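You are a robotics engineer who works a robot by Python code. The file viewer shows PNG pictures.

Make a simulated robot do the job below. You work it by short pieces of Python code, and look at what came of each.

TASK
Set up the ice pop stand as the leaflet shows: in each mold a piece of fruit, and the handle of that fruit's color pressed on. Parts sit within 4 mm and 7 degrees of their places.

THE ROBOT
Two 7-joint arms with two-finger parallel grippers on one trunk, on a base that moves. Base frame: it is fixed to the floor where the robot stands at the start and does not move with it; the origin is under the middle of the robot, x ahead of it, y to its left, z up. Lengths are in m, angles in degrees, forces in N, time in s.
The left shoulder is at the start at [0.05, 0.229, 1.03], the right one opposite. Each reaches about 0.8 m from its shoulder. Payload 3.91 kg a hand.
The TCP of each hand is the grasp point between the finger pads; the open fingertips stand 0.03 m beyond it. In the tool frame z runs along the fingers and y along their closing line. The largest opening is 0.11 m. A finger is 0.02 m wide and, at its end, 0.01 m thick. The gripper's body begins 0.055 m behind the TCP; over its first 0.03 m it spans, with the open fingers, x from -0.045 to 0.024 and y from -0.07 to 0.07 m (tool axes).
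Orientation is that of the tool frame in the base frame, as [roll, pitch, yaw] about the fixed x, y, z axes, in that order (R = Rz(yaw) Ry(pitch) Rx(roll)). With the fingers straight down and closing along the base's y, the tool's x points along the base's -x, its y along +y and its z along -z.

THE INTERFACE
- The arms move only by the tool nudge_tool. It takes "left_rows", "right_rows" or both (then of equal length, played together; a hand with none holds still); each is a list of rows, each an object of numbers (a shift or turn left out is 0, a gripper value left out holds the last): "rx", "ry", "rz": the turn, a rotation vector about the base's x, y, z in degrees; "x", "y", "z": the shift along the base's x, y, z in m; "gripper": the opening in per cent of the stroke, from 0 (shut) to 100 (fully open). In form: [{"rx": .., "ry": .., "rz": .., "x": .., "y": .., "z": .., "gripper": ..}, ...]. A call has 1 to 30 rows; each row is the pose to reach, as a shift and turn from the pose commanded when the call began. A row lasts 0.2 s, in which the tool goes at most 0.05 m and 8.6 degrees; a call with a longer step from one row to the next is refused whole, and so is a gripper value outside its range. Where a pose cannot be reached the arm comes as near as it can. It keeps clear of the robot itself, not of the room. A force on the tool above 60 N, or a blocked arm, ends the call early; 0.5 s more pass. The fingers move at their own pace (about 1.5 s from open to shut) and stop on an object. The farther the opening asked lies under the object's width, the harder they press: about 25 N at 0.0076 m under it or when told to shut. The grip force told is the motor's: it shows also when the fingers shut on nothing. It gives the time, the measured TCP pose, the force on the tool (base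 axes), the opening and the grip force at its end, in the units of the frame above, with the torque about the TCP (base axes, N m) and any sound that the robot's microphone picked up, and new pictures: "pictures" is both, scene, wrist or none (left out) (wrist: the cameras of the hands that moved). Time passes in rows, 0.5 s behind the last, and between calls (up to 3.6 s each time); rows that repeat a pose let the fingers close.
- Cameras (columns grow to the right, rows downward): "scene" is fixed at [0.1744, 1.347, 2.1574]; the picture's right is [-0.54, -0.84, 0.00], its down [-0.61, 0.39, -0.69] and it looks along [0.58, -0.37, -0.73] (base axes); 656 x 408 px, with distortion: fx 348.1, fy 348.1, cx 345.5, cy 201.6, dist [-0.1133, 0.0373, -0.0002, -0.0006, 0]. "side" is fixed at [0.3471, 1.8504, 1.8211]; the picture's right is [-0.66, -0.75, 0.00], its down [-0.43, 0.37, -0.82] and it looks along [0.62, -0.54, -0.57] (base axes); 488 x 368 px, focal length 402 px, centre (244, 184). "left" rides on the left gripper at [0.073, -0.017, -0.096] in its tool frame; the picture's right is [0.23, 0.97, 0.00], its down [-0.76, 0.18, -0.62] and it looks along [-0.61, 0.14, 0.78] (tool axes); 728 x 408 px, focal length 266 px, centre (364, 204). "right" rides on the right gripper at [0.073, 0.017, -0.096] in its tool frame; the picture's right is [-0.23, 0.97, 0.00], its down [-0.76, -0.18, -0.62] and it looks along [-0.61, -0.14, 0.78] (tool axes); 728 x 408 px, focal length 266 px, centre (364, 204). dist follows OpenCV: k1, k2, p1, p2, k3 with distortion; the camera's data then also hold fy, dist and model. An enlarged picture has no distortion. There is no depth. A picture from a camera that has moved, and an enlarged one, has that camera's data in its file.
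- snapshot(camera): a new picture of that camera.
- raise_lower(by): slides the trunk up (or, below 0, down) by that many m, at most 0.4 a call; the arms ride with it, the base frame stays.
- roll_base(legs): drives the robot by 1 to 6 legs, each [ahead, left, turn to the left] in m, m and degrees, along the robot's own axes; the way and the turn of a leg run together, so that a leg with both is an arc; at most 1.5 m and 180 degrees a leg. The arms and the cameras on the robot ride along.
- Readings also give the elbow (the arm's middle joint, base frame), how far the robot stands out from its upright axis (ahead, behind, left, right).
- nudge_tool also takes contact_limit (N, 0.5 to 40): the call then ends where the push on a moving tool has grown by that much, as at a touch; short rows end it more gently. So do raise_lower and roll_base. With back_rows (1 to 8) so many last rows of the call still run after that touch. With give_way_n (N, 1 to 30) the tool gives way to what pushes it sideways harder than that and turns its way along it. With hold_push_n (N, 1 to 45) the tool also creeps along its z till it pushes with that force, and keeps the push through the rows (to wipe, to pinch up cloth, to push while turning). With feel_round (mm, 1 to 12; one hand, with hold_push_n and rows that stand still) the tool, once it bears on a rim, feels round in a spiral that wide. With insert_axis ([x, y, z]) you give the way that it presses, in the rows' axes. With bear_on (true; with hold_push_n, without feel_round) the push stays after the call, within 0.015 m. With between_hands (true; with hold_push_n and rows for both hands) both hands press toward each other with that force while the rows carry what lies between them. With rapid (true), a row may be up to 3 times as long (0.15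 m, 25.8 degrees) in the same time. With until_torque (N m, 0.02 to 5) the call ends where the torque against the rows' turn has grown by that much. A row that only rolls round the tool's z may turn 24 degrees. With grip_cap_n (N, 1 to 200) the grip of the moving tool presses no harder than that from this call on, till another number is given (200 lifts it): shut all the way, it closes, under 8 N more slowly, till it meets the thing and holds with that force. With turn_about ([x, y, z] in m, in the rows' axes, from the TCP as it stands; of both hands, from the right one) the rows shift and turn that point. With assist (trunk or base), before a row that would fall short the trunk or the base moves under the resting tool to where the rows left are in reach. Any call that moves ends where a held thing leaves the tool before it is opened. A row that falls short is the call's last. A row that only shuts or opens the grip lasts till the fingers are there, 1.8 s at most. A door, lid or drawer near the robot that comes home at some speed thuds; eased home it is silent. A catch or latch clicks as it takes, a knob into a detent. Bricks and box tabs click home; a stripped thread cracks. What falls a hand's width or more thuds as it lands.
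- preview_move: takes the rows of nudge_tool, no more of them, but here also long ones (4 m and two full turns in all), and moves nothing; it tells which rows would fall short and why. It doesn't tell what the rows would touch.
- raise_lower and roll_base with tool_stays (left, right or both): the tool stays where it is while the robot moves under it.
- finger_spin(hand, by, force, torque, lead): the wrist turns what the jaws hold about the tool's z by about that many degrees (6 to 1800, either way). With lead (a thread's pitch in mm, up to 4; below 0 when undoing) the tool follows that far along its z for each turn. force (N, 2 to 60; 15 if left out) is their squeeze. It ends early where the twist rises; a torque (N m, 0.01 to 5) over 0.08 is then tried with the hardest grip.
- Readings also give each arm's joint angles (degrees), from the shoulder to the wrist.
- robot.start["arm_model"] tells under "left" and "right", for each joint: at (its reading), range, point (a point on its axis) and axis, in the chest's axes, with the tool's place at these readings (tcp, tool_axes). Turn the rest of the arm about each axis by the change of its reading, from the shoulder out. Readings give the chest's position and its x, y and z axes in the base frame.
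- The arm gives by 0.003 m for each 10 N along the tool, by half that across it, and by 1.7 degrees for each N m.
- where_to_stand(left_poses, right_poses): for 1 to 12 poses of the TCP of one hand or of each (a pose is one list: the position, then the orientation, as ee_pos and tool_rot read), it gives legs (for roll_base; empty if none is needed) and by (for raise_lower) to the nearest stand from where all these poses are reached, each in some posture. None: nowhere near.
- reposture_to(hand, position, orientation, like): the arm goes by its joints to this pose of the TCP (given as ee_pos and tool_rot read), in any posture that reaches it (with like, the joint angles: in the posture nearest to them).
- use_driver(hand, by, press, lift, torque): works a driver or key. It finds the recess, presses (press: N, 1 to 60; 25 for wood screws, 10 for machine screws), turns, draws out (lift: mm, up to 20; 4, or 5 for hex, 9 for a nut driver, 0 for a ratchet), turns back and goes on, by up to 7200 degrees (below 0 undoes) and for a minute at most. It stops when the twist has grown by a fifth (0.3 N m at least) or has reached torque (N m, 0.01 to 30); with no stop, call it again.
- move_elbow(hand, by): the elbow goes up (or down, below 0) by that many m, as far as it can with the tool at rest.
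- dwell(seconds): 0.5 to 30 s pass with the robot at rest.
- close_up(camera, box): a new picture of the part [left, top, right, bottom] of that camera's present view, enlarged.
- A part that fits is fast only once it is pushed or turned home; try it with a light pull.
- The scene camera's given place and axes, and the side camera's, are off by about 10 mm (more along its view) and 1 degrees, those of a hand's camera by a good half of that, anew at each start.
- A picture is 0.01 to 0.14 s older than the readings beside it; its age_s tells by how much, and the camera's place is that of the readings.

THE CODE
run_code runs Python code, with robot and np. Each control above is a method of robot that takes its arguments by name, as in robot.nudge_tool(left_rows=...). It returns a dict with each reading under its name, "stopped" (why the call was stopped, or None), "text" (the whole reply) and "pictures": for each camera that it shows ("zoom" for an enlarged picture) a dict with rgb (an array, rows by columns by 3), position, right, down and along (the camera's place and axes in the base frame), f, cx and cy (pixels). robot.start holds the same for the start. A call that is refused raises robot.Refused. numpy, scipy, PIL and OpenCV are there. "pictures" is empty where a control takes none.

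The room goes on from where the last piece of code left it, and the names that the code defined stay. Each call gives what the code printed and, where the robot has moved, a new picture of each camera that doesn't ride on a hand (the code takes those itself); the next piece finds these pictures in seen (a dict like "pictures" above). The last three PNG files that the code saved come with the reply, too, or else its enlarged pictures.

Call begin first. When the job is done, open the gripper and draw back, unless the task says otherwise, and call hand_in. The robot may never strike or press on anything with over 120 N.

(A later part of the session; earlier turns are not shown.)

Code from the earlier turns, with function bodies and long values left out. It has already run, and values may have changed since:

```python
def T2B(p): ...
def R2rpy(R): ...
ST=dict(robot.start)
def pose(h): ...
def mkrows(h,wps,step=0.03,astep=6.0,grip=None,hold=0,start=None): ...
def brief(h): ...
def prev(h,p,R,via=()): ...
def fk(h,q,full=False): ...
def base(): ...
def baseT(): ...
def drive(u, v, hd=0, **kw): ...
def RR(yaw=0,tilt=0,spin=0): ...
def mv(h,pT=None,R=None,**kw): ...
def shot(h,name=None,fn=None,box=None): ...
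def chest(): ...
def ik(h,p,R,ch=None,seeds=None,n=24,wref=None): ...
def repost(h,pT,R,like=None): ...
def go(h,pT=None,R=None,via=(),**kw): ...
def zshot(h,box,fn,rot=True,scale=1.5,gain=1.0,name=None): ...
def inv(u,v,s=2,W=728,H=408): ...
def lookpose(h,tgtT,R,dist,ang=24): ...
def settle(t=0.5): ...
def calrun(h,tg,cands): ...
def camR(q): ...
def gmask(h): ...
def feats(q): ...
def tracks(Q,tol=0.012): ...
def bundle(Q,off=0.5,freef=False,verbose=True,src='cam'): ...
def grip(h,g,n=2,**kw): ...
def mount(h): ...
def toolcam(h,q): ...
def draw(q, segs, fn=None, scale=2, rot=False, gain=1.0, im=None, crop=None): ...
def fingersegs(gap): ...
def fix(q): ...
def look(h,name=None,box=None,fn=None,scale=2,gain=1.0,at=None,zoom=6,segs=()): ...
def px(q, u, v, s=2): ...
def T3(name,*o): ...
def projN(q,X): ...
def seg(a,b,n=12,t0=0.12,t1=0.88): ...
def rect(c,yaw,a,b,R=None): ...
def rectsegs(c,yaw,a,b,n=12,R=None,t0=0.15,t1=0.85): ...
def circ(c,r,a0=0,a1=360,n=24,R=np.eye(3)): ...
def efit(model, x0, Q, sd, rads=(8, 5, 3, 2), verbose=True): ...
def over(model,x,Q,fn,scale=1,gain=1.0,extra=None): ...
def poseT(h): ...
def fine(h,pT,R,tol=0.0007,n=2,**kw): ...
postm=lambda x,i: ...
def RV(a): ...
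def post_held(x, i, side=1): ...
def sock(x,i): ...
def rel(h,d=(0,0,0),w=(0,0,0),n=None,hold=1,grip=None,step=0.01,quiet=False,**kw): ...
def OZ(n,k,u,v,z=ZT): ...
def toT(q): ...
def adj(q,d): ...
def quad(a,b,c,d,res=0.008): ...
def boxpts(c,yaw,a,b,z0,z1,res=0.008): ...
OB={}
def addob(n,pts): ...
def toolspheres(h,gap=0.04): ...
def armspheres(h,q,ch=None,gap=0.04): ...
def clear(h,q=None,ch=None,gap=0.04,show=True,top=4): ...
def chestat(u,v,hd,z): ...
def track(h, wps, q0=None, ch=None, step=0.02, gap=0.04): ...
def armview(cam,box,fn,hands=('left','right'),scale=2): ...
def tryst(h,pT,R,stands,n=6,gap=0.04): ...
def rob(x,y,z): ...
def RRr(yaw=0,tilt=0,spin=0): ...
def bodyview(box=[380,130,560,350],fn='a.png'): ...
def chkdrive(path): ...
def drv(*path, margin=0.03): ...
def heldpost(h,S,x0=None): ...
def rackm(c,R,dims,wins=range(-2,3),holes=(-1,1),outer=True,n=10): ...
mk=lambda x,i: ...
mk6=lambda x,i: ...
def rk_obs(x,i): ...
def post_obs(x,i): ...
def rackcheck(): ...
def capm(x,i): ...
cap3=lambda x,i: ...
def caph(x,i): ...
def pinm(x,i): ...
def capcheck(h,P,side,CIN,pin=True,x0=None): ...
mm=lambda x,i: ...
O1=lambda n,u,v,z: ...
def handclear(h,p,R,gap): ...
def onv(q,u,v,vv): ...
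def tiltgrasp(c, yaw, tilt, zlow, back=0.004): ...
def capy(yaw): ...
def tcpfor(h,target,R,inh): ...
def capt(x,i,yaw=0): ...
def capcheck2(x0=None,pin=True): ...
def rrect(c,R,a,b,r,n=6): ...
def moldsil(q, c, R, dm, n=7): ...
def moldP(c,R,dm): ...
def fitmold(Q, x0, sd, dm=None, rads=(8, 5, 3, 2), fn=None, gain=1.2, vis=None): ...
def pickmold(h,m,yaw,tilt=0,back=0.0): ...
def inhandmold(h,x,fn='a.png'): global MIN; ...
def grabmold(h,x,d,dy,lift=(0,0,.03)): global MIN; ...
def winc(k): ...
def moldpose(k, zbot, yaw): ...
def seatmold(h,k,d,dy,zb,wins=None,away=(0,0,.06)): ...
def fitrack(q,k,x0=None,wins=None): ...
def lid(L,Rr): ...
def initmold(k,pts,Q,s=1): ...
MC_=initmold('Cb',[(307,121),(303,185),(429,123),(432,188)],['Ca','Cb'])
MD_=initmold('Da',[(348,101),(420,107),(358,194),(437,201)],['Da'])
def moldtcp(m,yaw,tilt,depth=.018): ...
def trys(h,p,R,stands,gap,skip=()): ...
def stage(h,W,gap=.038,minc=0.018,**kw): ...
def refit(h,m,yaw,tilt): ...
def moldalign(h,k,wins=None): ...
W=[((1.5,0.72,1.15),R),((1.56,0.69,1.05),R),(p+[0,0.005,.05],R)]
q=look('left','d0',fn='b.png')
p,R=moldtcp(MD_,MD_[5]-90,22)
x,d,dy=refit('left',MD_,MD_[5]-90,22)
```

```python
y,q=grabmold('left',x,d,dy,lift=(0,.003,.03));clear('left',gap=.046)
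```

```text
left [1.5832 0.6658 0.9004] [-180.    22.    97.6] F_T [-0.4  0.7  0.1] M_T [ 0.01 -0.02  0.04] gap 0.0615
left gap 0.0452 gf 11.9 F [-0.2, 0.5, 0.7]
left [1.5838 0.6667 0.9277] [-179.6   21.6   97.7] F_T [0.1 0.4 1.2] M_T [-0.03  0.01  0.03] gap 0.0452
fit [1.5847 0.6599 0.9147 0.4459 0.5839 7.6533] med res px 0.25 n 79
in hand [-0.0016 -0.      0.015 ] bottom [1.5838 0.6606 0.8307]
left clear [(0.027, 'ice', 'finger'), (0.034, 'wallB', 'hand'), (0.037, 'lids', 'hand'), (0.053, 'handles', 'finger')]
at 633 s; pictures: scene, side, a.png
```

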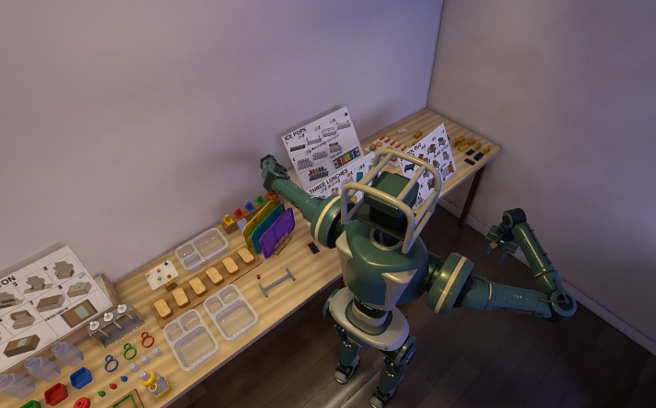

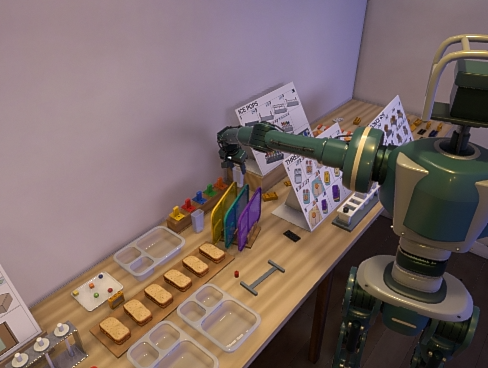

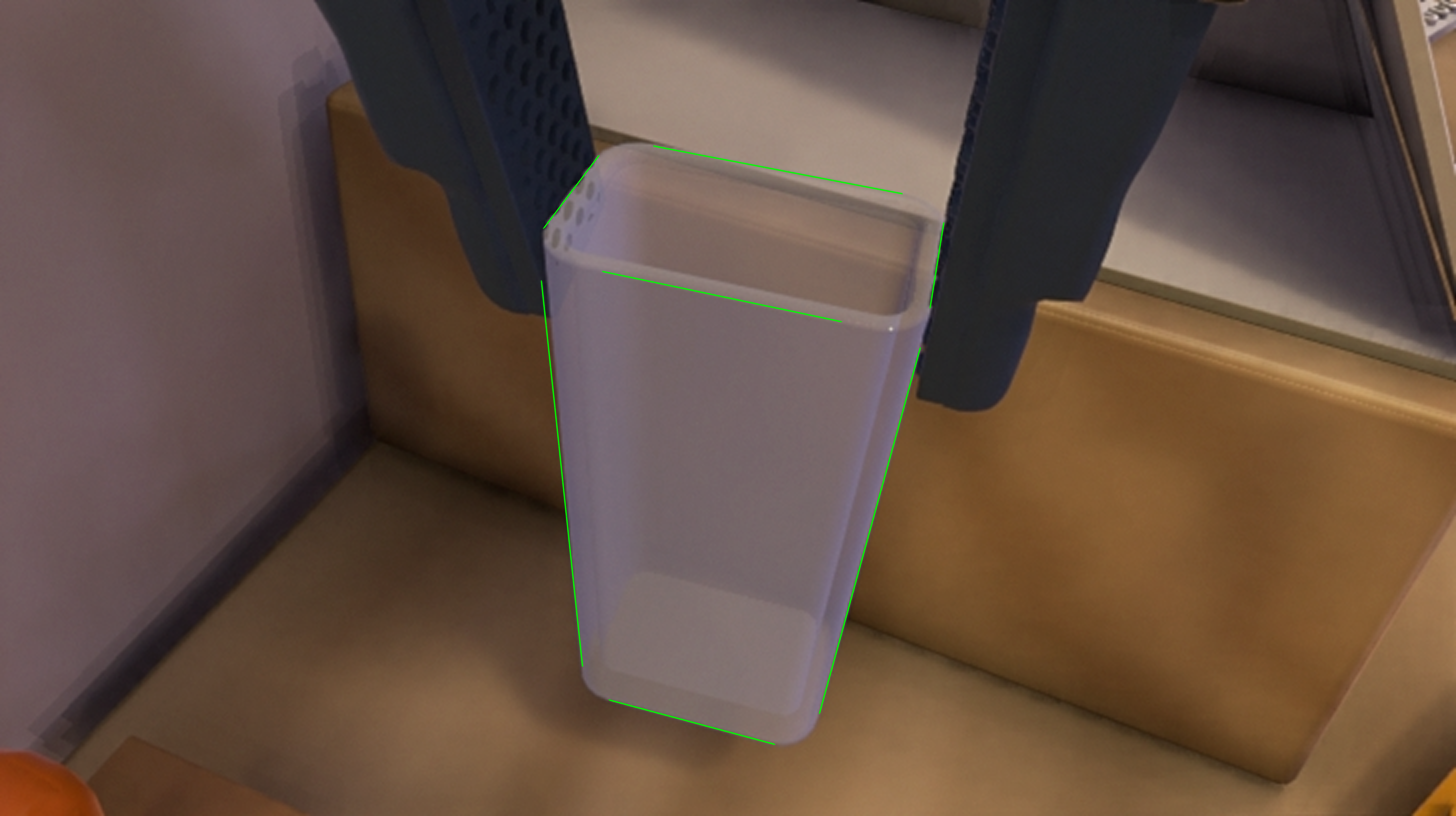

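```python
R=pose('left')[1]
stage('left',[((1.58,0.675,1.01),R),((1.55,0.72,1.13),R),((1.44,0.81,1.13),R)],gap=.046)
print(chkdrive([(0.47,0.83,-77),(0.47,0.83,-66),(0.47,0.64,-66)]))
p,R2=moldpose(1,.94,-90);print(p)
```

```text
left clear [(0.036, 'ice', 'finger'), (0.038, 'wallB', 'hand'), (0.099, 'handles', 'finger'), (0.099, 'lids', 'hand')]
   q [73.8, 92.7, -91.4, 50.4, 120.4, -63.7, -55.2] z 1.2552
left clear [(0.068, 'wallB', 'hand'), (0.092, 'ice', 'finger'), (0.152, 'lids', 'finger'), (0.18, 'lunch', 'finger')]
   q [76.9, 106.2, -73.1, 66.0, 107.1, -80.1, -45.4] z 1.2552
left clear [(0.119, 'lunch', 'finger'), (0.132, 'lids', 'finger'), (0.178, 'wallB', 'hand'), (0.213, 'ice', 'finger')]
   q [80.3, 133.7, -79.5, 99.1, 111.3, -75.7, -40.6] z 1.2552
(0.095, 'lunch', 'finger', 'left')
[1.1132 0.5099 1.0373]
at 638 s; pictures: scene, side
```

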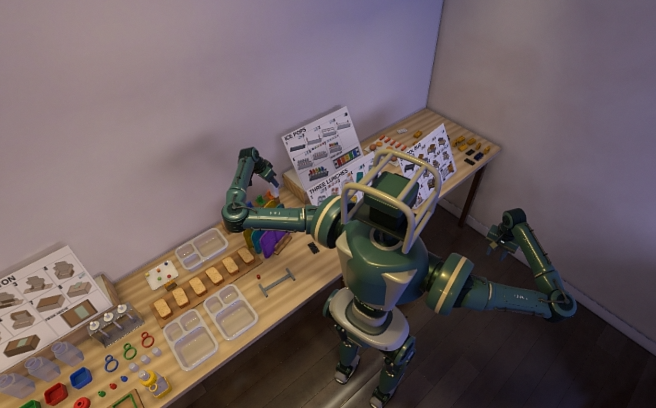

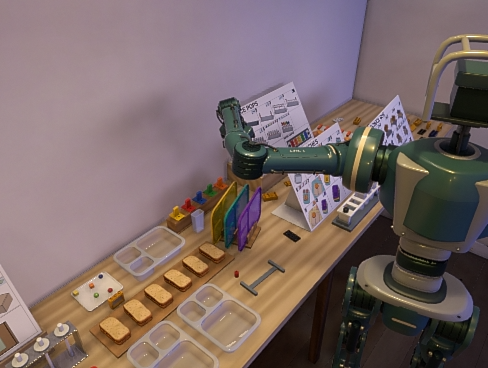

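```python
drv((0.47,0.82,-77))
for s in [(0.47,0.82,-77),(0.47,0.72,-77),(0.47,0.72,-66),(0.47,0.62,-66)]:
    print(s);ch=chestat(*s,1.255)
    p,R=moldpose(1,.94,-90);p2,_=moldpose(1,.815,-90)
    track('left',[(p,R),(p2,R)],ch=ch,gap=.046)
```

```text
drive worst (0.093, 'lunch', 'finger', 'left')
baseT (array([0.4645, 0.8184]), -76.80000000000001) stands [0.428, 0.295, 0.705, 0.577] chest z 1.2557
(0.47, 0.82, -77)
 track left err 0.0 worst (-0.004, 'stand', 'finger') end q [ 63.  81. -90.  77. 102. -42. -23.] elbow [1.0133 0.8309 1.2239] end [(-0.004, 'stand', 'finger'), (0.069, 'lunch', 'finger'), (0.265, 'bus', 'hand')]
(0.47, 0.72, -77)
 track left err 0.0 worst (-0.004, 'stand', 'finger') end q [  70.   96. -104.   89.  106.  -36.  -31.] elbow [1.0035 0.8066 1.2552] end [(-0.004, 'stand', 'finger'), (0.069, 'lunch', 'finger'), (0.265, 'bus', 'hand')]
(0.47, 0.72, -66)
 track left err 0.0 worst (-0.004, 'stand', 'finger') end q [ 64.  80. -90.  83.  99. -43. -26.] elbow [1.0024 0.8276 1.2214] end [(-0.004, 'stand', 'finger'), (0.069, 'lunch', 'finger'), (0.265, 'bus', 'hand')]
(0.47, 0.62, -66)
 track left err 0.0 worst (-0.004, 'stand', 'finger') end q [  69.   94. -102.   92.  106.  -38.  -38.] elbow [0.9817 0.7972 1.2519] end [(-0.004, 'stand', 'finger'), (0.069, 'lunch', 'finger'), (0.265, 'bus', 'hand')]
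at 642 s; pictures: scene, side
```

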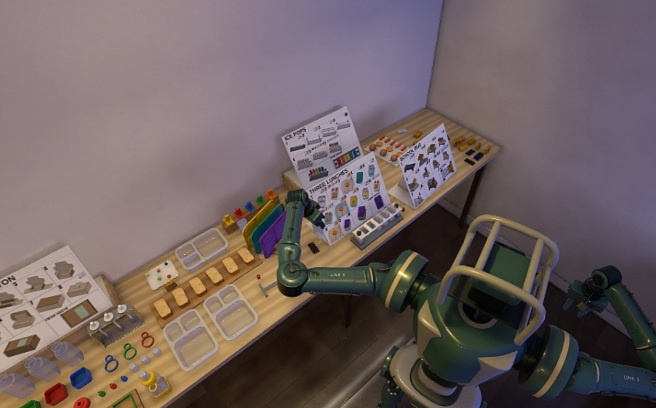

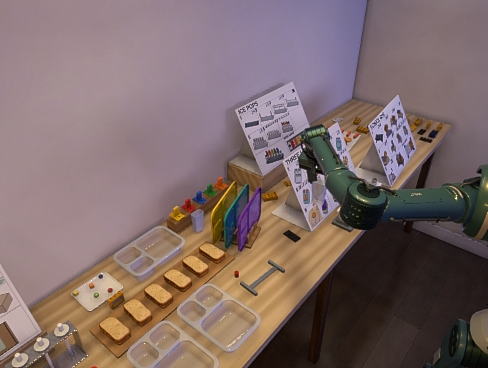

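```python
k=1
p,R=moldpose(k,.94,-90); p2,_=moldpose(k,.88,-90); stage('left',[(p,R),(p2,R)],gap=.046,hold=2); settle(); d,dy,zb=moldalign('left',k)
```

```text
left clear [(0.104, 'stand', 'finger'), (0.13, 'lunch', 'finger'), (0.265, 'bus', 'finger'), (0.311, 'lids', 'hand')]
   q [71.5, 87.4, -78.3, 83.2, 96.9, -61.8, -19.4] z 1.2557
left clear [(0.044, 'stand', 'finger'), (0.101, 'lunch', 'finger'), (0.266, 'bus', 'hand'), (0.29, 'lids', 'hand')]
   q [65.1, 85.2, -81.7, 80.6, 98.9, -52.6, -21.6] z 1.2557
fit [1.1139 0.4572 0.0465] med res px 0.01 n 45
window [1.1138 0.5032] need bottom [0.1269 0.1482] need top [-0.0346  0.3488] dyaw -0.0019563330760377085 bottom z 0.8802137963501405
at 647 s; pictures: scene, side, a.png
```

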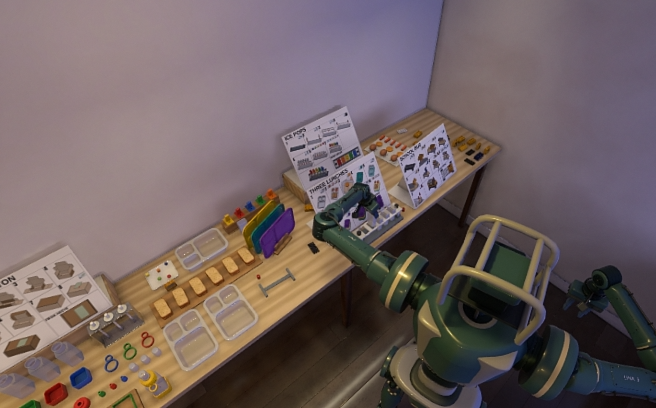

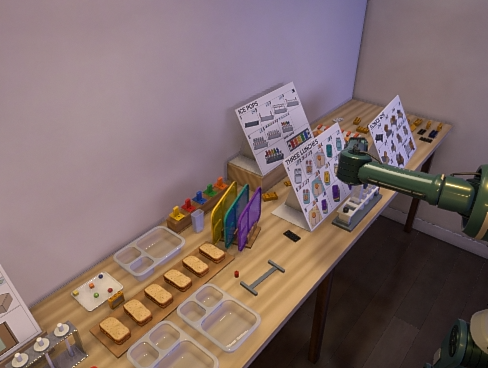

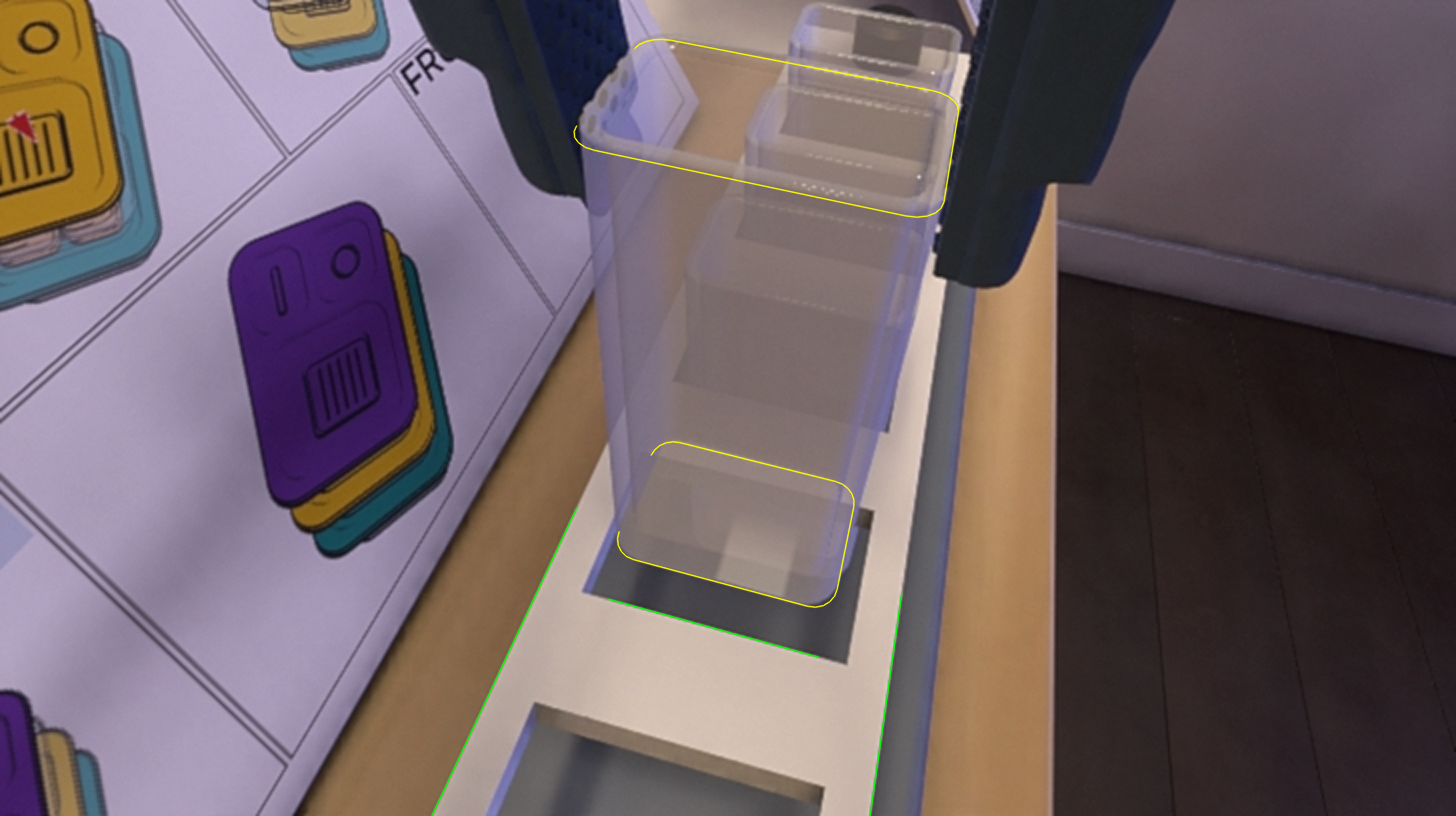

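```python
seatmold('left',k,d,dy,zb)
```

```text
left [1.1131 0.5117 0.9322] [179.9  22.   89.8] F_T [-0.8 -0.3 -0.5] M_T [0.06 0.   0.  ] gap 0.0452
fit [1.1141 0.4587 0.1513] med res px 0.29 n 50
window [1.1139 0.5046] need bottom [0.6954 0.3967] need top [0.5513 0.5933] dyaw 0.17949138053312197 bottom z 0.8352228066910345
STOPPED: stopped in row 15 (left hand): the force on the tool changed by as much as was asked; the commanded pose now lies on the row's line, as far along as the tool got
left [1.1137 0.5113 0.9135] [179.9  22.   89.9] F_T [-0.4 -0.6  1.1] M_T [0.   0.01 0.03] gap 0.0452
mold top z 0.9001595780488151
left gap 0.0634 gf 0.1 F [-0.2, 0.3, -0.8]
left [1.1122 0.512  0.9738] [179.9  22.   89.8] F_T [ 0.7 -0.1 -0.4] M_T [ 0.01 -0.01 -0.02] gap 0.0634
at 659 s; pictures: scene, side, a.png, b.png
```

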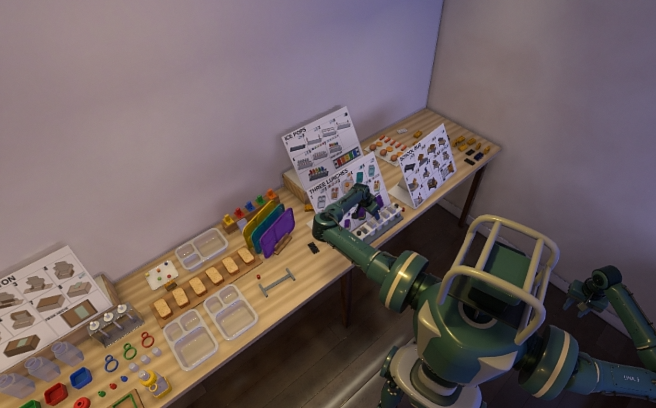

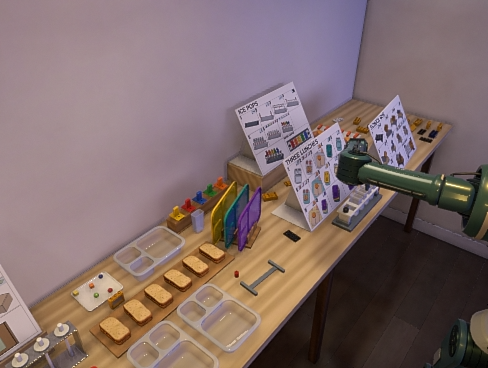

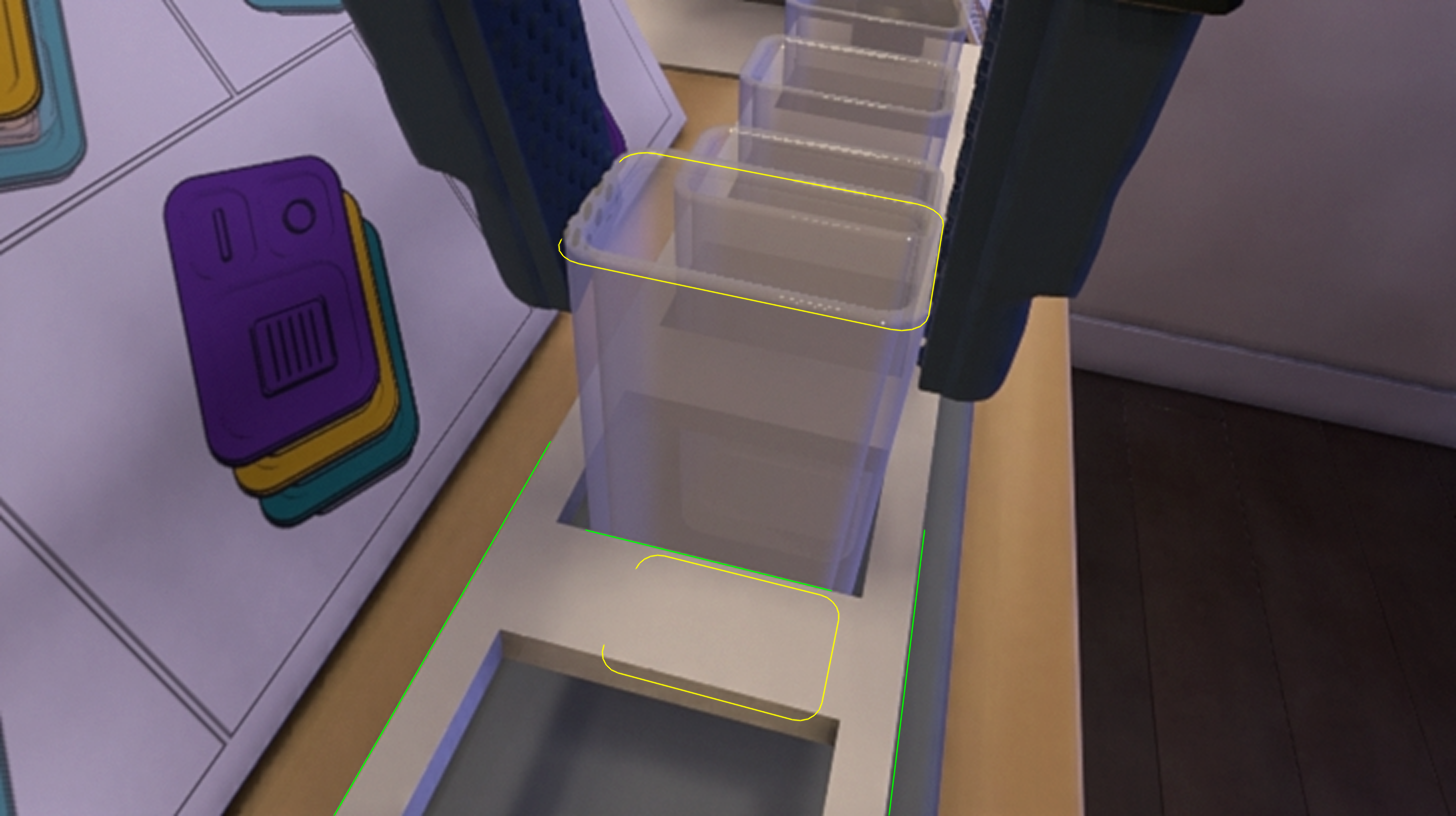

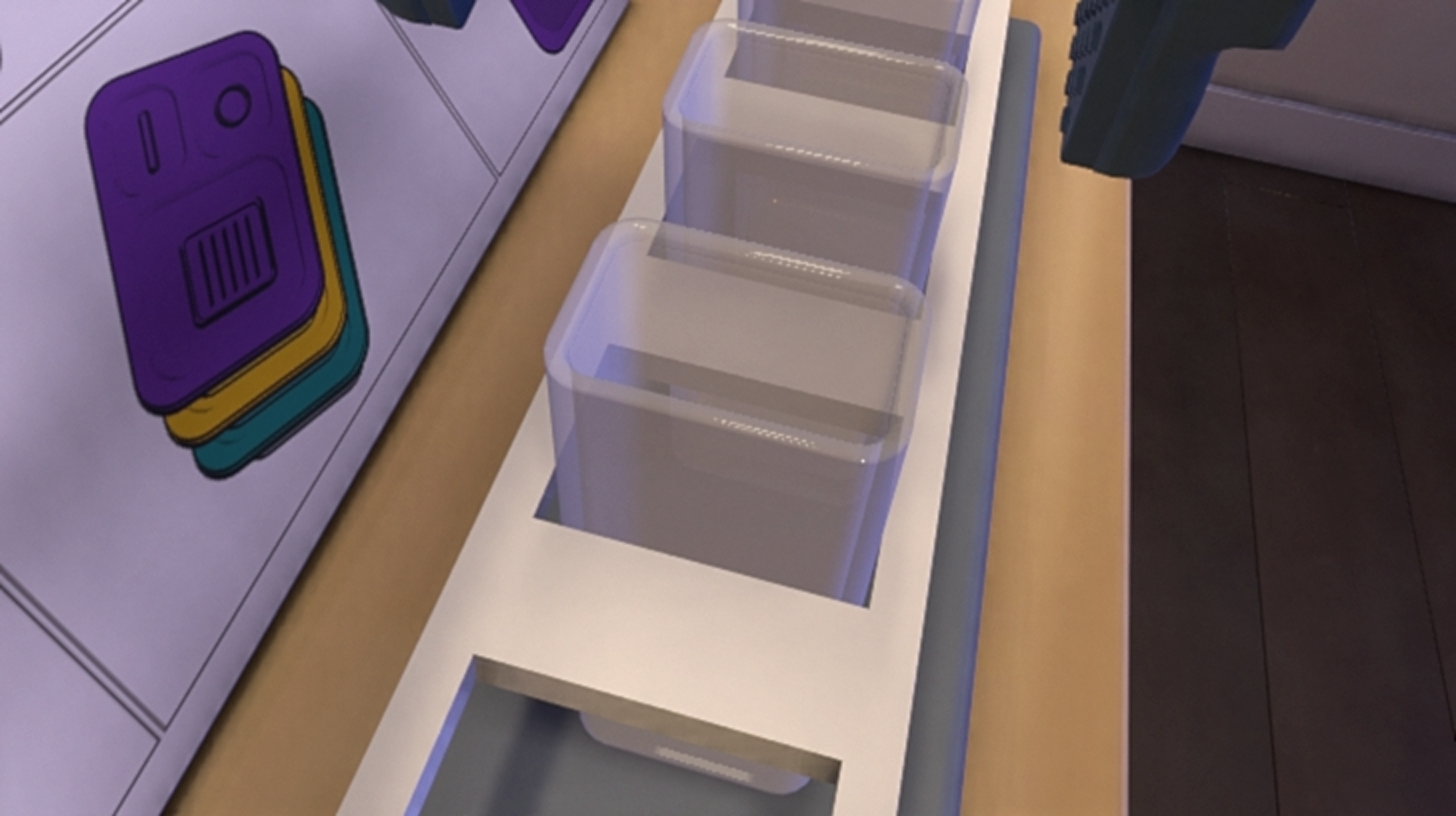

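```python
for t in (-9,-4,0):
    p,R=moldtcp(MC_,MC_[5]-90,t);trys('left',p,R,[(0.78,0.9,-77,1.256),(0.78,1.0,-77,1.256),(0.78,1.0,-70,1.256),(0.78,1.0,-77,1.2)],.062,skip=['moldC'])
```

```text
hand [1.5381 0.9606 0.8981] [(0.028, 'lids'), (0.035, 'handles'), (0.072, 'wallB')]
   (0.78, 0.9, -77, 1.256) [ 26.  93. -94.  43. 152. -62.   3.] [1.3172 0.9718 1.2514] [(0.074, 'wallB'), (0.119, 'lids')]
   (0.78, 1.0, -77, 1.256) [  3.  86. -42.  44. 122. -69.  22.] [1.3186 1.0562 1.2236] [(0.074, 'wallB'), (0.118, 'lids')]
   (0.78, 1.0, -77, 1.256) [ 10.  87. -52.  44. 124. -69.  21.] [1.3192 1.0544 1.2257] [(0.074, 'wallB'), (0.119, 'lids')]
   (0.78, 1.0, -70, 1.256) [ 45.  78. -73.  41. 109. -74.  25.] [1.3151 1.0742 1.2016] [(0.074, 'wallB'), (0.116, 'lids')]
   (0.78, 1.0, -70, 1.256) [ 36.  77. -57.  41. 103. -77.  26.] [1.3128 1.0778 1.1927] [(0.074, 'wallB'), (0.114, 'lids')]
   (0.78, 1.0, -77, 1.2) [ 39.  95. -76.  52. 122. -72.  25.] [1.317  1.0723 1.2075] [(0.074, 'wallB'), (0.117, 'lids')]
hand [1.5369 0.9606 0.8975] [(0.018, 'lids'), (0.035, 'handles'), (0.09, 'wallB')]
   (0.78, 0.9, -77, 1.256) [  49.   98. -110.   53.  142.  -54.    9.] [1.3111 0.9939 1.2663] [(0.092, 'wallB'), (0.11, 'lids')]
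   (0.78, 1.0, -77, 1.256) [ 20.  92. -68.  53. 127. -59.  25.] [1.3191 1.0626 1.25  ] [(0.092, 'wallB'), (0.11, 'lids')]
   (0.78, 1.0, -70, 1.256) [ 30.  82. -56.  51. 104. -69.  32.] [1.312  1.0977 1.2087] [(0.092, 'wallB'), (0.109, 'lids')]
   (0.78, 1.0, -70, 1.256) [ 21.  81. -43.  51. 100. -71.  32.] [1.3099 1.1009 1.2007] [(0.092, 'wallB'), (0.109, 'lids')]
   (0.78, 1.0, -77, 1.2) [ 45.  98. -83.  60. 119. -66.  29.] [1.3124 1.0881 1.2195] [(0.092, 'wallB'), (0.11, 'lids')]
hand [1.536  0.9606 0.8969] [(0.01, 'lids'), (0.034, 'handles'), (0.104, 'wallB')]
   (0.78, 0.9, -77, 1.256) [  56.  101. -114.   59.  134.  -49.   14.] [1.3052 1.0104 1.2731] [(0.101, 'lids'), (0.106, 'wallB')]
   (0.78, 1.0, -77, 1.256) [ 29.  94. -78.  59. 124. -52.  29.] [1.3174 1.0709 1.2614] [(0.101, 'lids'), (0.106, 'wallB')]
   (0.78, 1.0, -70, 1.256) [ 31.  85. -62.  57. 104. -62.  36.] [1.3117 1.1073 1.2232] [(0.101, 'lids'), (0.106, 'wallB')]
   (0.78, 1.0, -70, 1.256) [ 24.  85. -54.  57. 103. -63.  36.] [1.3109 1.1089 1.2201] [(0.101, 'lids'), (0.106, 'wallB')]
   (0.78, 1.0, -77, 1.2) [ 47. 101. -85.  65. 115. -60.  33.] [1.3087 1.0982 1.2275] [(0.101, 'lids'), (0.106, 'wallB')]
at 659 s; pictures: none, as the robot has not moved
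```

```python
W=[((1.11,0.55,1.05),RR(-85,15)),((1.14,0.80,1.10),RR(-2,0))]
track('left',W,gap=.062)
stage('left',W,gap=.062,grip=56)
drv((0.4645,0.97,-77),(0.775,0.97,-77))
p,R=moldtcp(MC_,MC_[5]-90,-9)
OB.pop('moldC')
W=[((1.53,0.96,1.07),RR(-2,-5)),(p+[0,0,.05],R)]
for i in range(1,3): track('left',W[:i],gap=.062)
print(prev('left',T2B(W[-1][0]),R,[(T2B(a),b) for a,b in W[:-1]]))
```

```text
track left err 0.0 worst (0.061, 'stand', 'finger') end q [ 66. 123. -76.  94. 102. -83.  48.] elbow [0.9329 1.0156 1.3209] end [(0.176, 'lunch', 'finger'), (0.224, 'lids', 'finger'), (0.231, 'stand', 'finger')]
left clear [(0.117, 'stand', 'finger'), (0.131, 'lunch', 'finger'), (0.298, 'lids', 'hand'), (0.307, 'bus', 'hand')]
   q [68.2, 91.6, -72.8, 87.5, 94.5, -70.6, -12.6] z 1.2557
left clear [(0.176, 'lunch', 'finger'), (0.225, 'lids', 'finger'), (0.232, 'stand', 'finger'), (0.406, 'ice', 'finger')]
   q [66.5, 122.3, -75.2, 94.1, 101.9, -84.1, 48.4] z 1.2553
drive worst (0.101, 'lids', 'finger', 'left')
baseT (array([0.4636, 0.972 ]), -76.9) stands [0.428, 0.295, 0.702, 0.576] chest z 1.2552
baseT (array([0.7728, 0.9698]), -77.0) stands [0.428, 0.295, 0.702, 0.577] chest z 1.2549
 track left err 0.0 worst (0.089, 'lids', 'finger') end q [ 66. 108. -78.  64. 104. -88.  31.] elbow [1.2858 1.1059 1.2899] end [(0.094, 'wallB', 'hand'), (0.095, 'lids', 'finger'), (0.152, 'handles', 'finger')]
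 track left err 0.0 worst (0.06, 'handles', 'finger') end q [  62.   95. -100.   48.  123.  -73.   20.] elbow [1.3077 1.0513 1.2557] end [(0.06, 'handles', 'finger'), (0.065, 'lids', 'finger'), (0.072, 'wallB', 'hand')]
every row is in reach
at 669 s; pictures: scene, side
```

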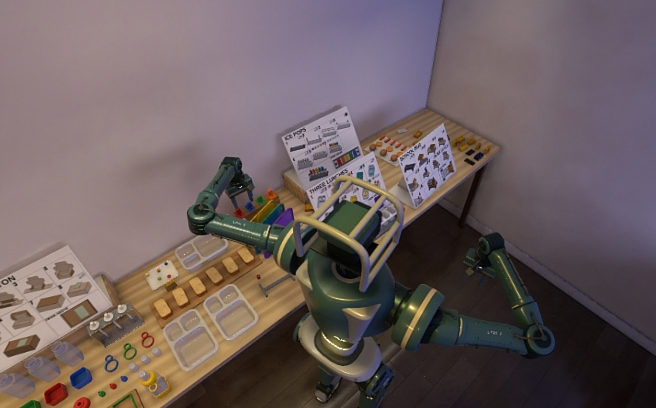

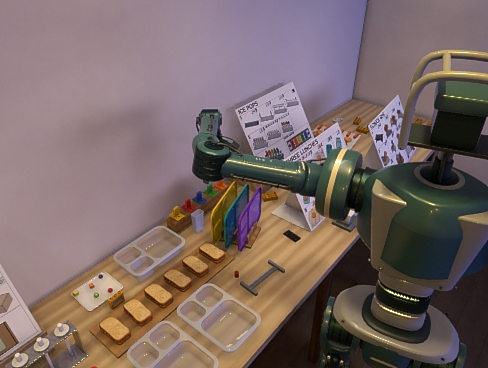

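```python
stage('left',W[:1],gap=.062);settle();look('left','c0',fn='c.png')
stage('left',W[1:],gap=.062,hold=2)
x,d,dy=refit('left',MC_,MC_[5]-90,-9);look('left','c1',fn='b.png')
```

```text
left clear [(0.093, 'wallB', 'hand'), (0.096, 'lids', 'finger'), (0.152, 'handles', 'finger'), (0.27, 'lunch', 'hand')]
   q [64.8, 107.5, -77.3, 63.3, 104.4, -87.4, 30.9] z 1.2549
left T [1.5407 0.9635 0.9482] rpyT [180.   -8.7 178. ] F [0.6, -0.2, -0.3] gap 0.0614 gf 0.1 q [61.3, 94.9, -99.6, 47.4, 122.9, -72.9, 19.5] elbT [1.3114 1.0493 1.2546]
   err mm 3.9 deg 0.5
left clear [(0.059, 'handles', 'finger'), (0.067, 'lids', 'finger'), (0.072, 'wallB', 'hand'), (0.258, 'lunch', 'hand')]
   q [61.3, 94.9, -99.6, 47.4, 122.9, -72.9, 19.5] z 1.2558
fit [ 1.5353  0.9609  0.8861 -0.0037  0.0134 87.7843] med res px 0.27 n 81
dyaw -0.5624023525469255 shift [-0.0025 -0.0015 -0.0494] [np.float64(-179.9778870372126), np.float64(-8.673620714753518), np.float64(178.05292303566205)]
at 673 s; pictures: scene, side, c.png, a.png, b.png
```

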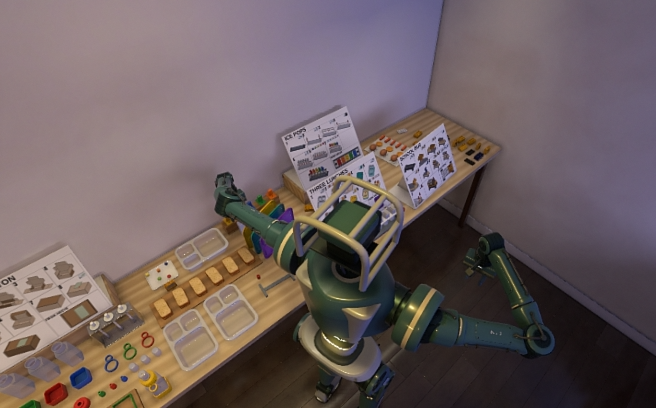

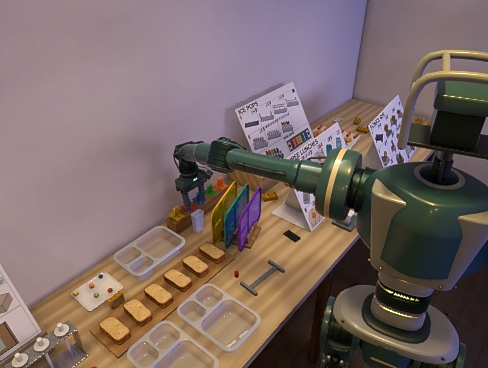

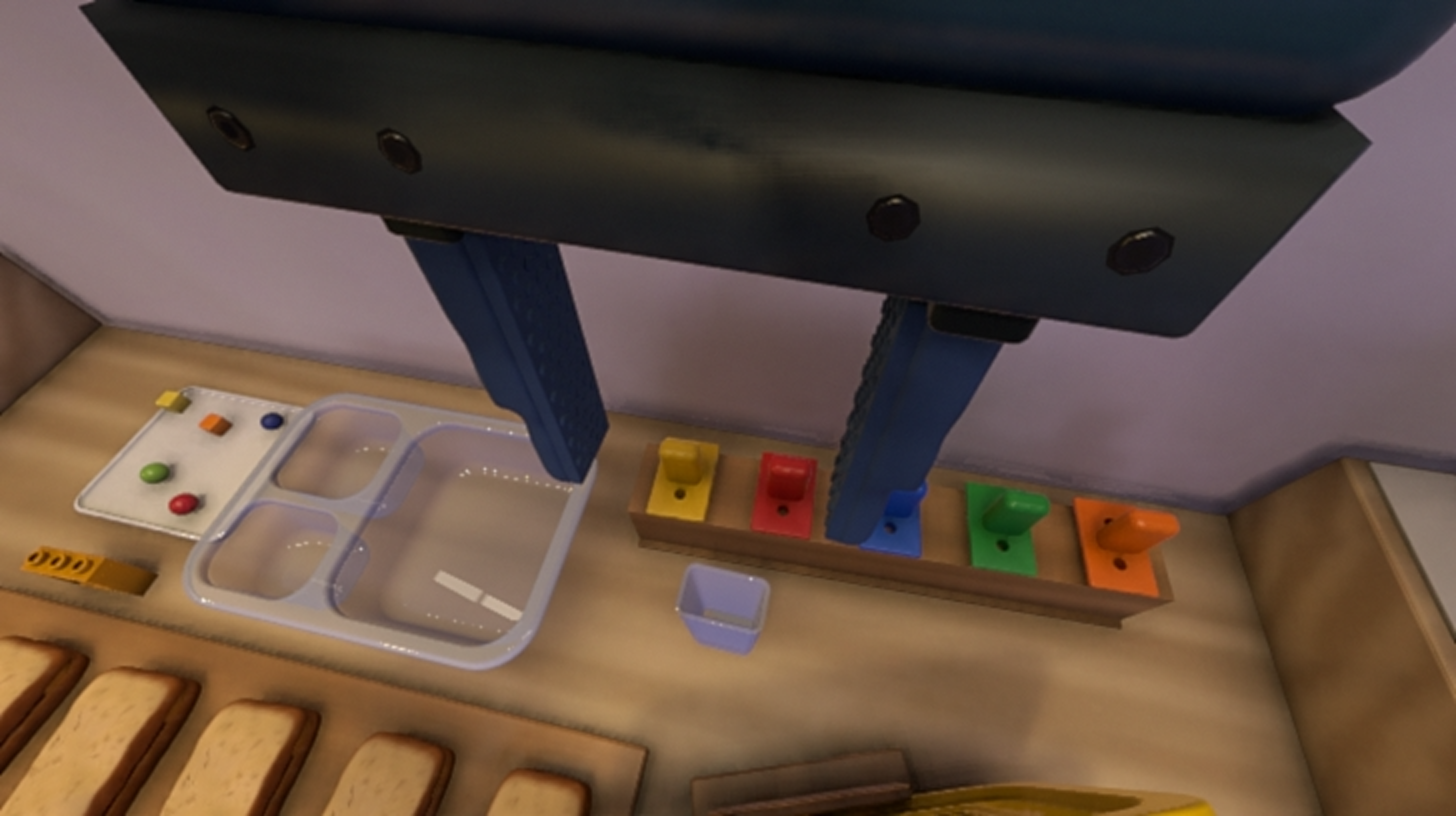

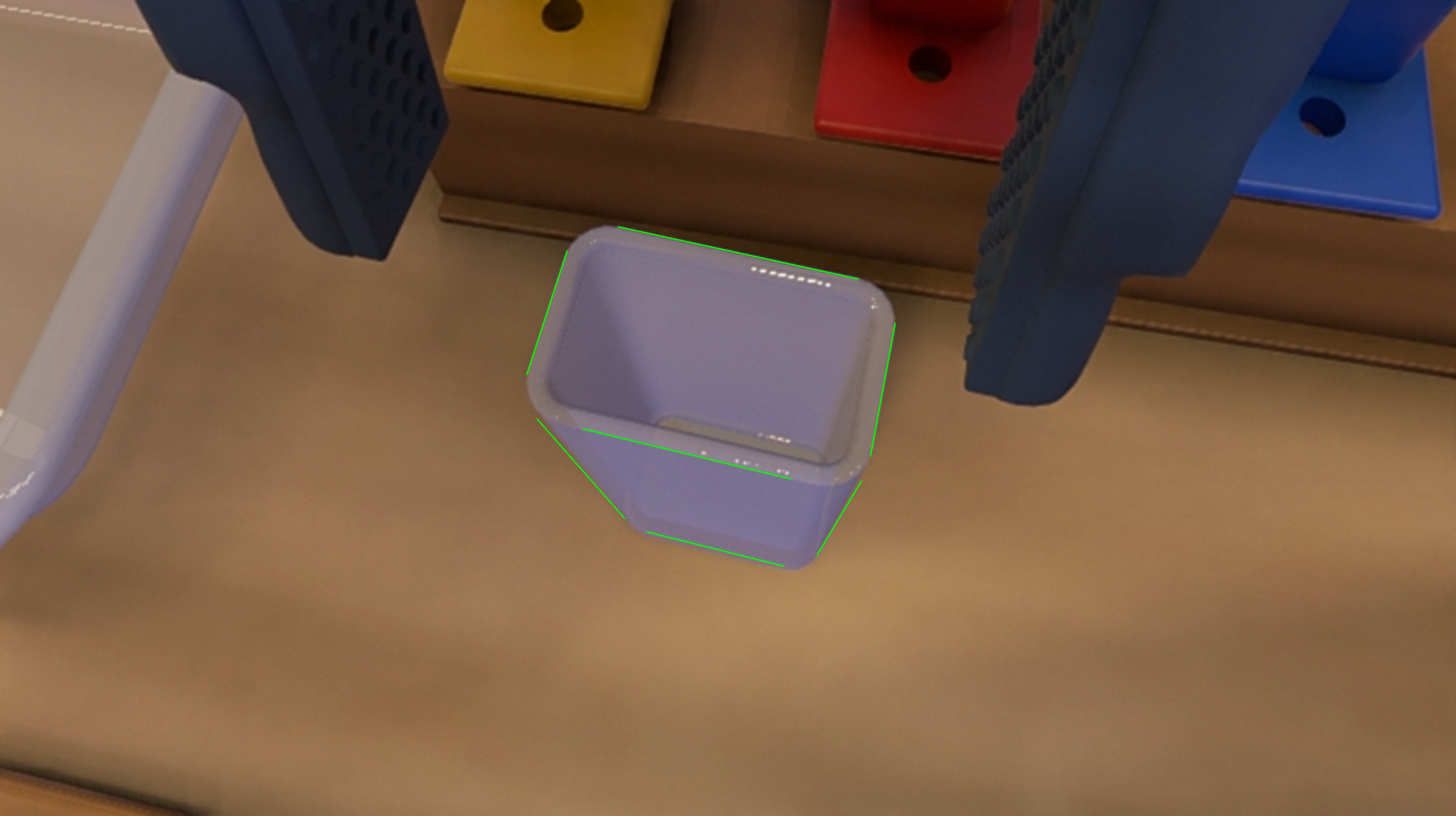

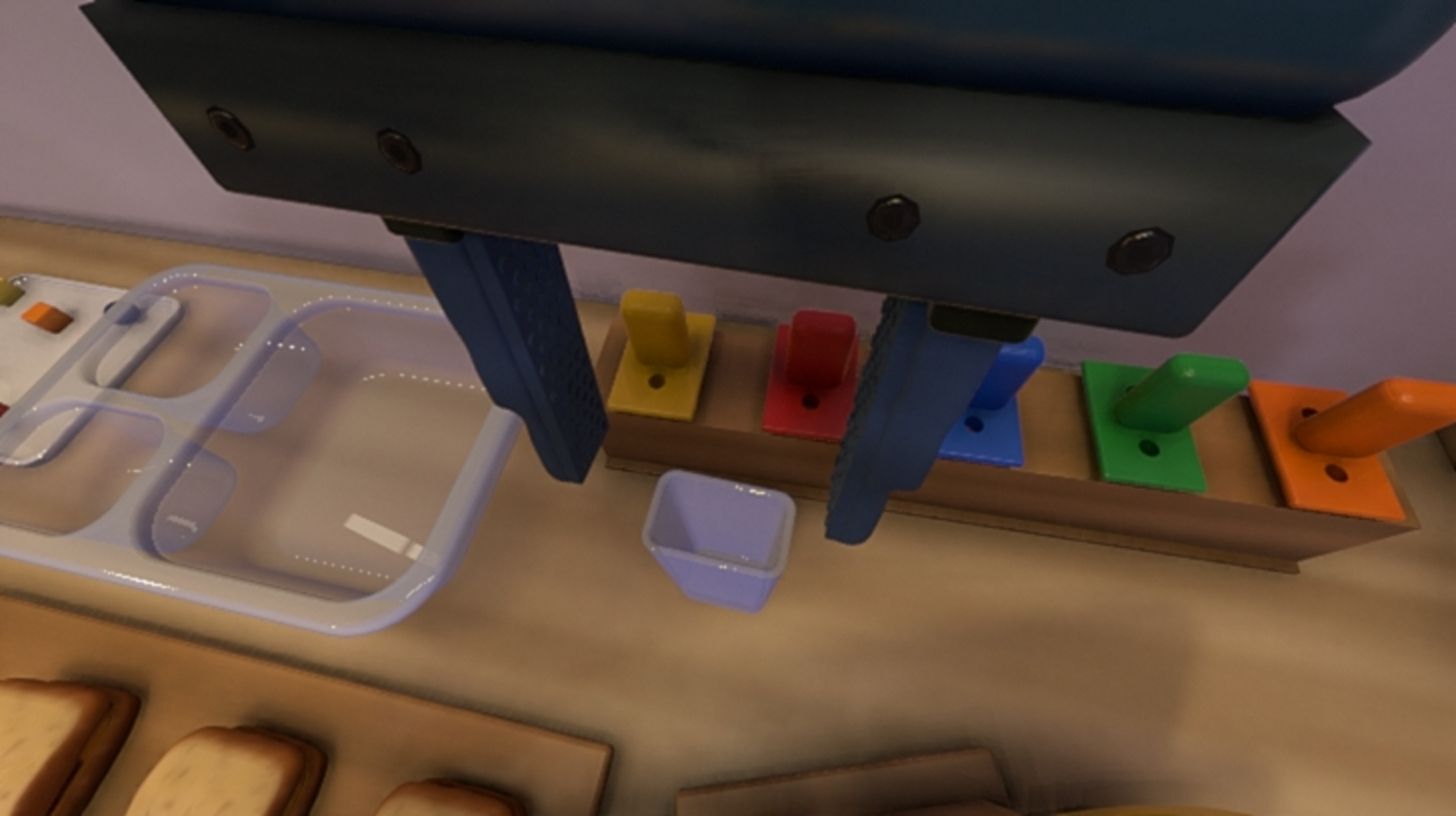

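```python
y,q=grabmold('left',x,d,dy,lift=(0,0,.03));clear('left',gap=.046)
```

```text
left [1.5382 0.9607 0.9004] [-179.9   -8.7  177.5] F_T [-0.6  0.8 -0.2] M_T [ 0.   -0.03 -0.03] gap 0.0614
left gap 0.0451 gf 12.4 F [0.6, -0.2, 0.0]
left [1.538  0.9605 0.9283] [180.   -8.8 177.6] F_T [ 0.8  0.4 -0.2] M_T [-0.01  0.03  0.03] gap 0.0451
fit [ 1.5359  0.9606  0.9149 -0.55    0.412  87.6889] med res px 0.25 n 79
in hand [-0.0002  0.0001  0.0138] bottom [1.5353 0.9598 0.8309]
left clear [(0.053, 'handles', 'finger'), (0.057, 'lids', 'hand'), (0.074, 'wallB', 'hand'), (0.255, 'lunch', 'hand')]
at 679 s; pictures: scene, side, a.png
```

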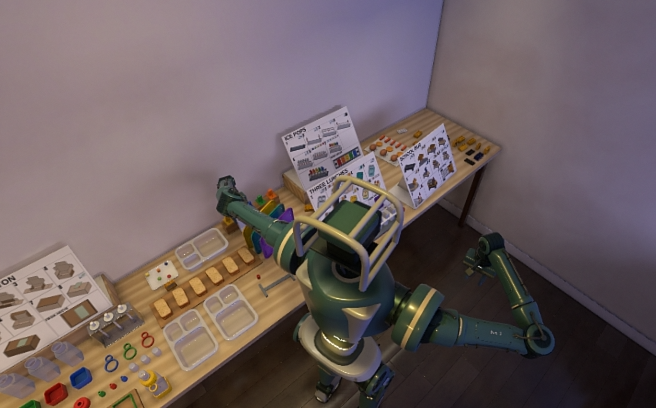

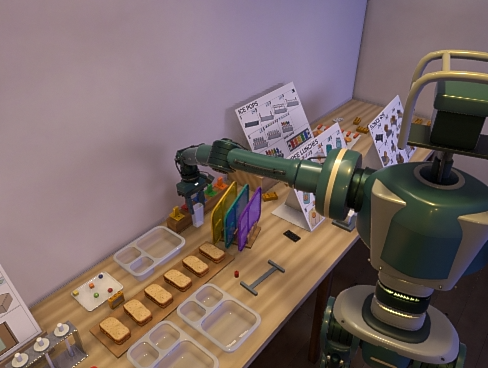

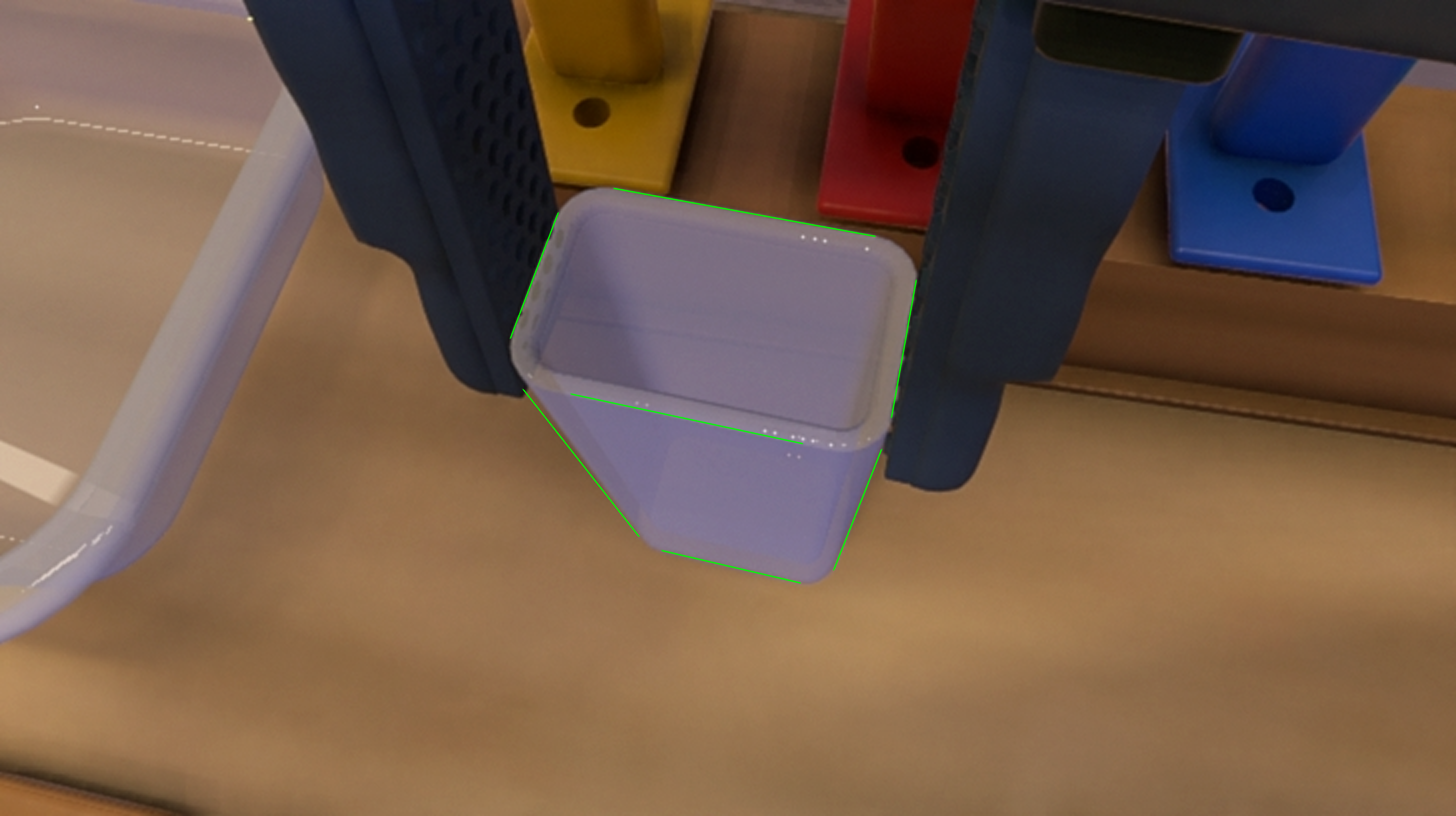

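```python
R=pose('left')[1]
stage('left',[((1.538,0.96,1.11),R),((1.46,0.95,1.11),R)],gap=.046)
drv((0.465,0.97,-77),(0.465,0.78,-77))
k=2
p,R=moldpose(k,.94,-90); p2,_=moldpose(k,.88,-90);print(p)
track('left',[(p,R),(p2,R)],gap=.046)
stage('left',[(p,R),(p2,R)],gap=.046,hold=2); settle(); d,dy,zb=moldalign('left',k)
```

```text
left T [1.5351 0.9592 1.1109] rpyT [-180.    -8.7  177.6] F [-0.4, -0.2, -0.1] gap 0.0451 gf 12.5 q [62.9, 103.9, -64.6, 54.8, 99.8, -100.5, 27.6] elbT [1.2942 1.0887 1.2861]
   err mm 3.2 deg 0.0
left clear [(0.075, 'wallB', 'hand'), (0.132, 'lids', 'finger'), (0.189, 'handles', 'finger'), (0.277, 'ice', 'hand')]
   q [62.9, 103.9, -64.6, 54.8, 99.8, -100.5, 27.6] z 1.2489
left clear [(0.11, 'lids', 'finger'), (0.148, 'wallB', 'hand'), (0.225, 'handles', 'finger'), (0.241, 'lunch', 'finger')]
   q [65.5, 116.4, -71.5, 81.7, 107.1, -94.8, 41.7] z 1.2489
drive worst (0.11, 'lids', 'finger', 'left')
baseT (array([0.4678, 0.9726]), -76.60000000000001) stands [0.428, 0.295, 0.748, 0.577] chest z 1.2483
baseT (array([0.4664, 0.7768]), -76.60000000000001) stands [0.428, 0.295, 0.748, 0.576] chest z 1.2468
[1.113  0.547  1.0377]
 track left err 0.0 worst (0.043, 'stand', 'finger') end q [ 59.  82. -70.  80.  85. -87. -16.] elbow [1.01   0.7968 1.2225] end [(0.043, 'stand', 'finger'), (0.101, 'lunch', 'finger'), (0.26, 'bus', 'hand')]
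left clear [(0.101, 'stand', 'finger'), (0.131, 'lunch', 'finger'), (0.266, 'bus', 'hand'), (0.309, 'lids', 'finger')]
   q [62.1, 83.7, -63.0, 82.1, 84.4, -96.7, -15.7] z 1.2468
left clear [(0.041, 'stand', 'finger'), (0.101, 'lunch', 'finger'), (0.258, 'bus', 'hand'), (0.295, 'lids', 'hand')]
   q [55.8, 81.9, -66.0, 79.9, 84.4, -87.3, -15.6] z 1.2469
fit [1.1137 0.4568 0.0326] med res px 0.25 n 82
window [1.1137 0.5488] need bottom [0.9079 1.2125] need top [0.9382 1.2263] dyaw -0.08840104909727131 bottom z 0.8796469695902177
at 694 s; pictures: scene, side, a.png
```

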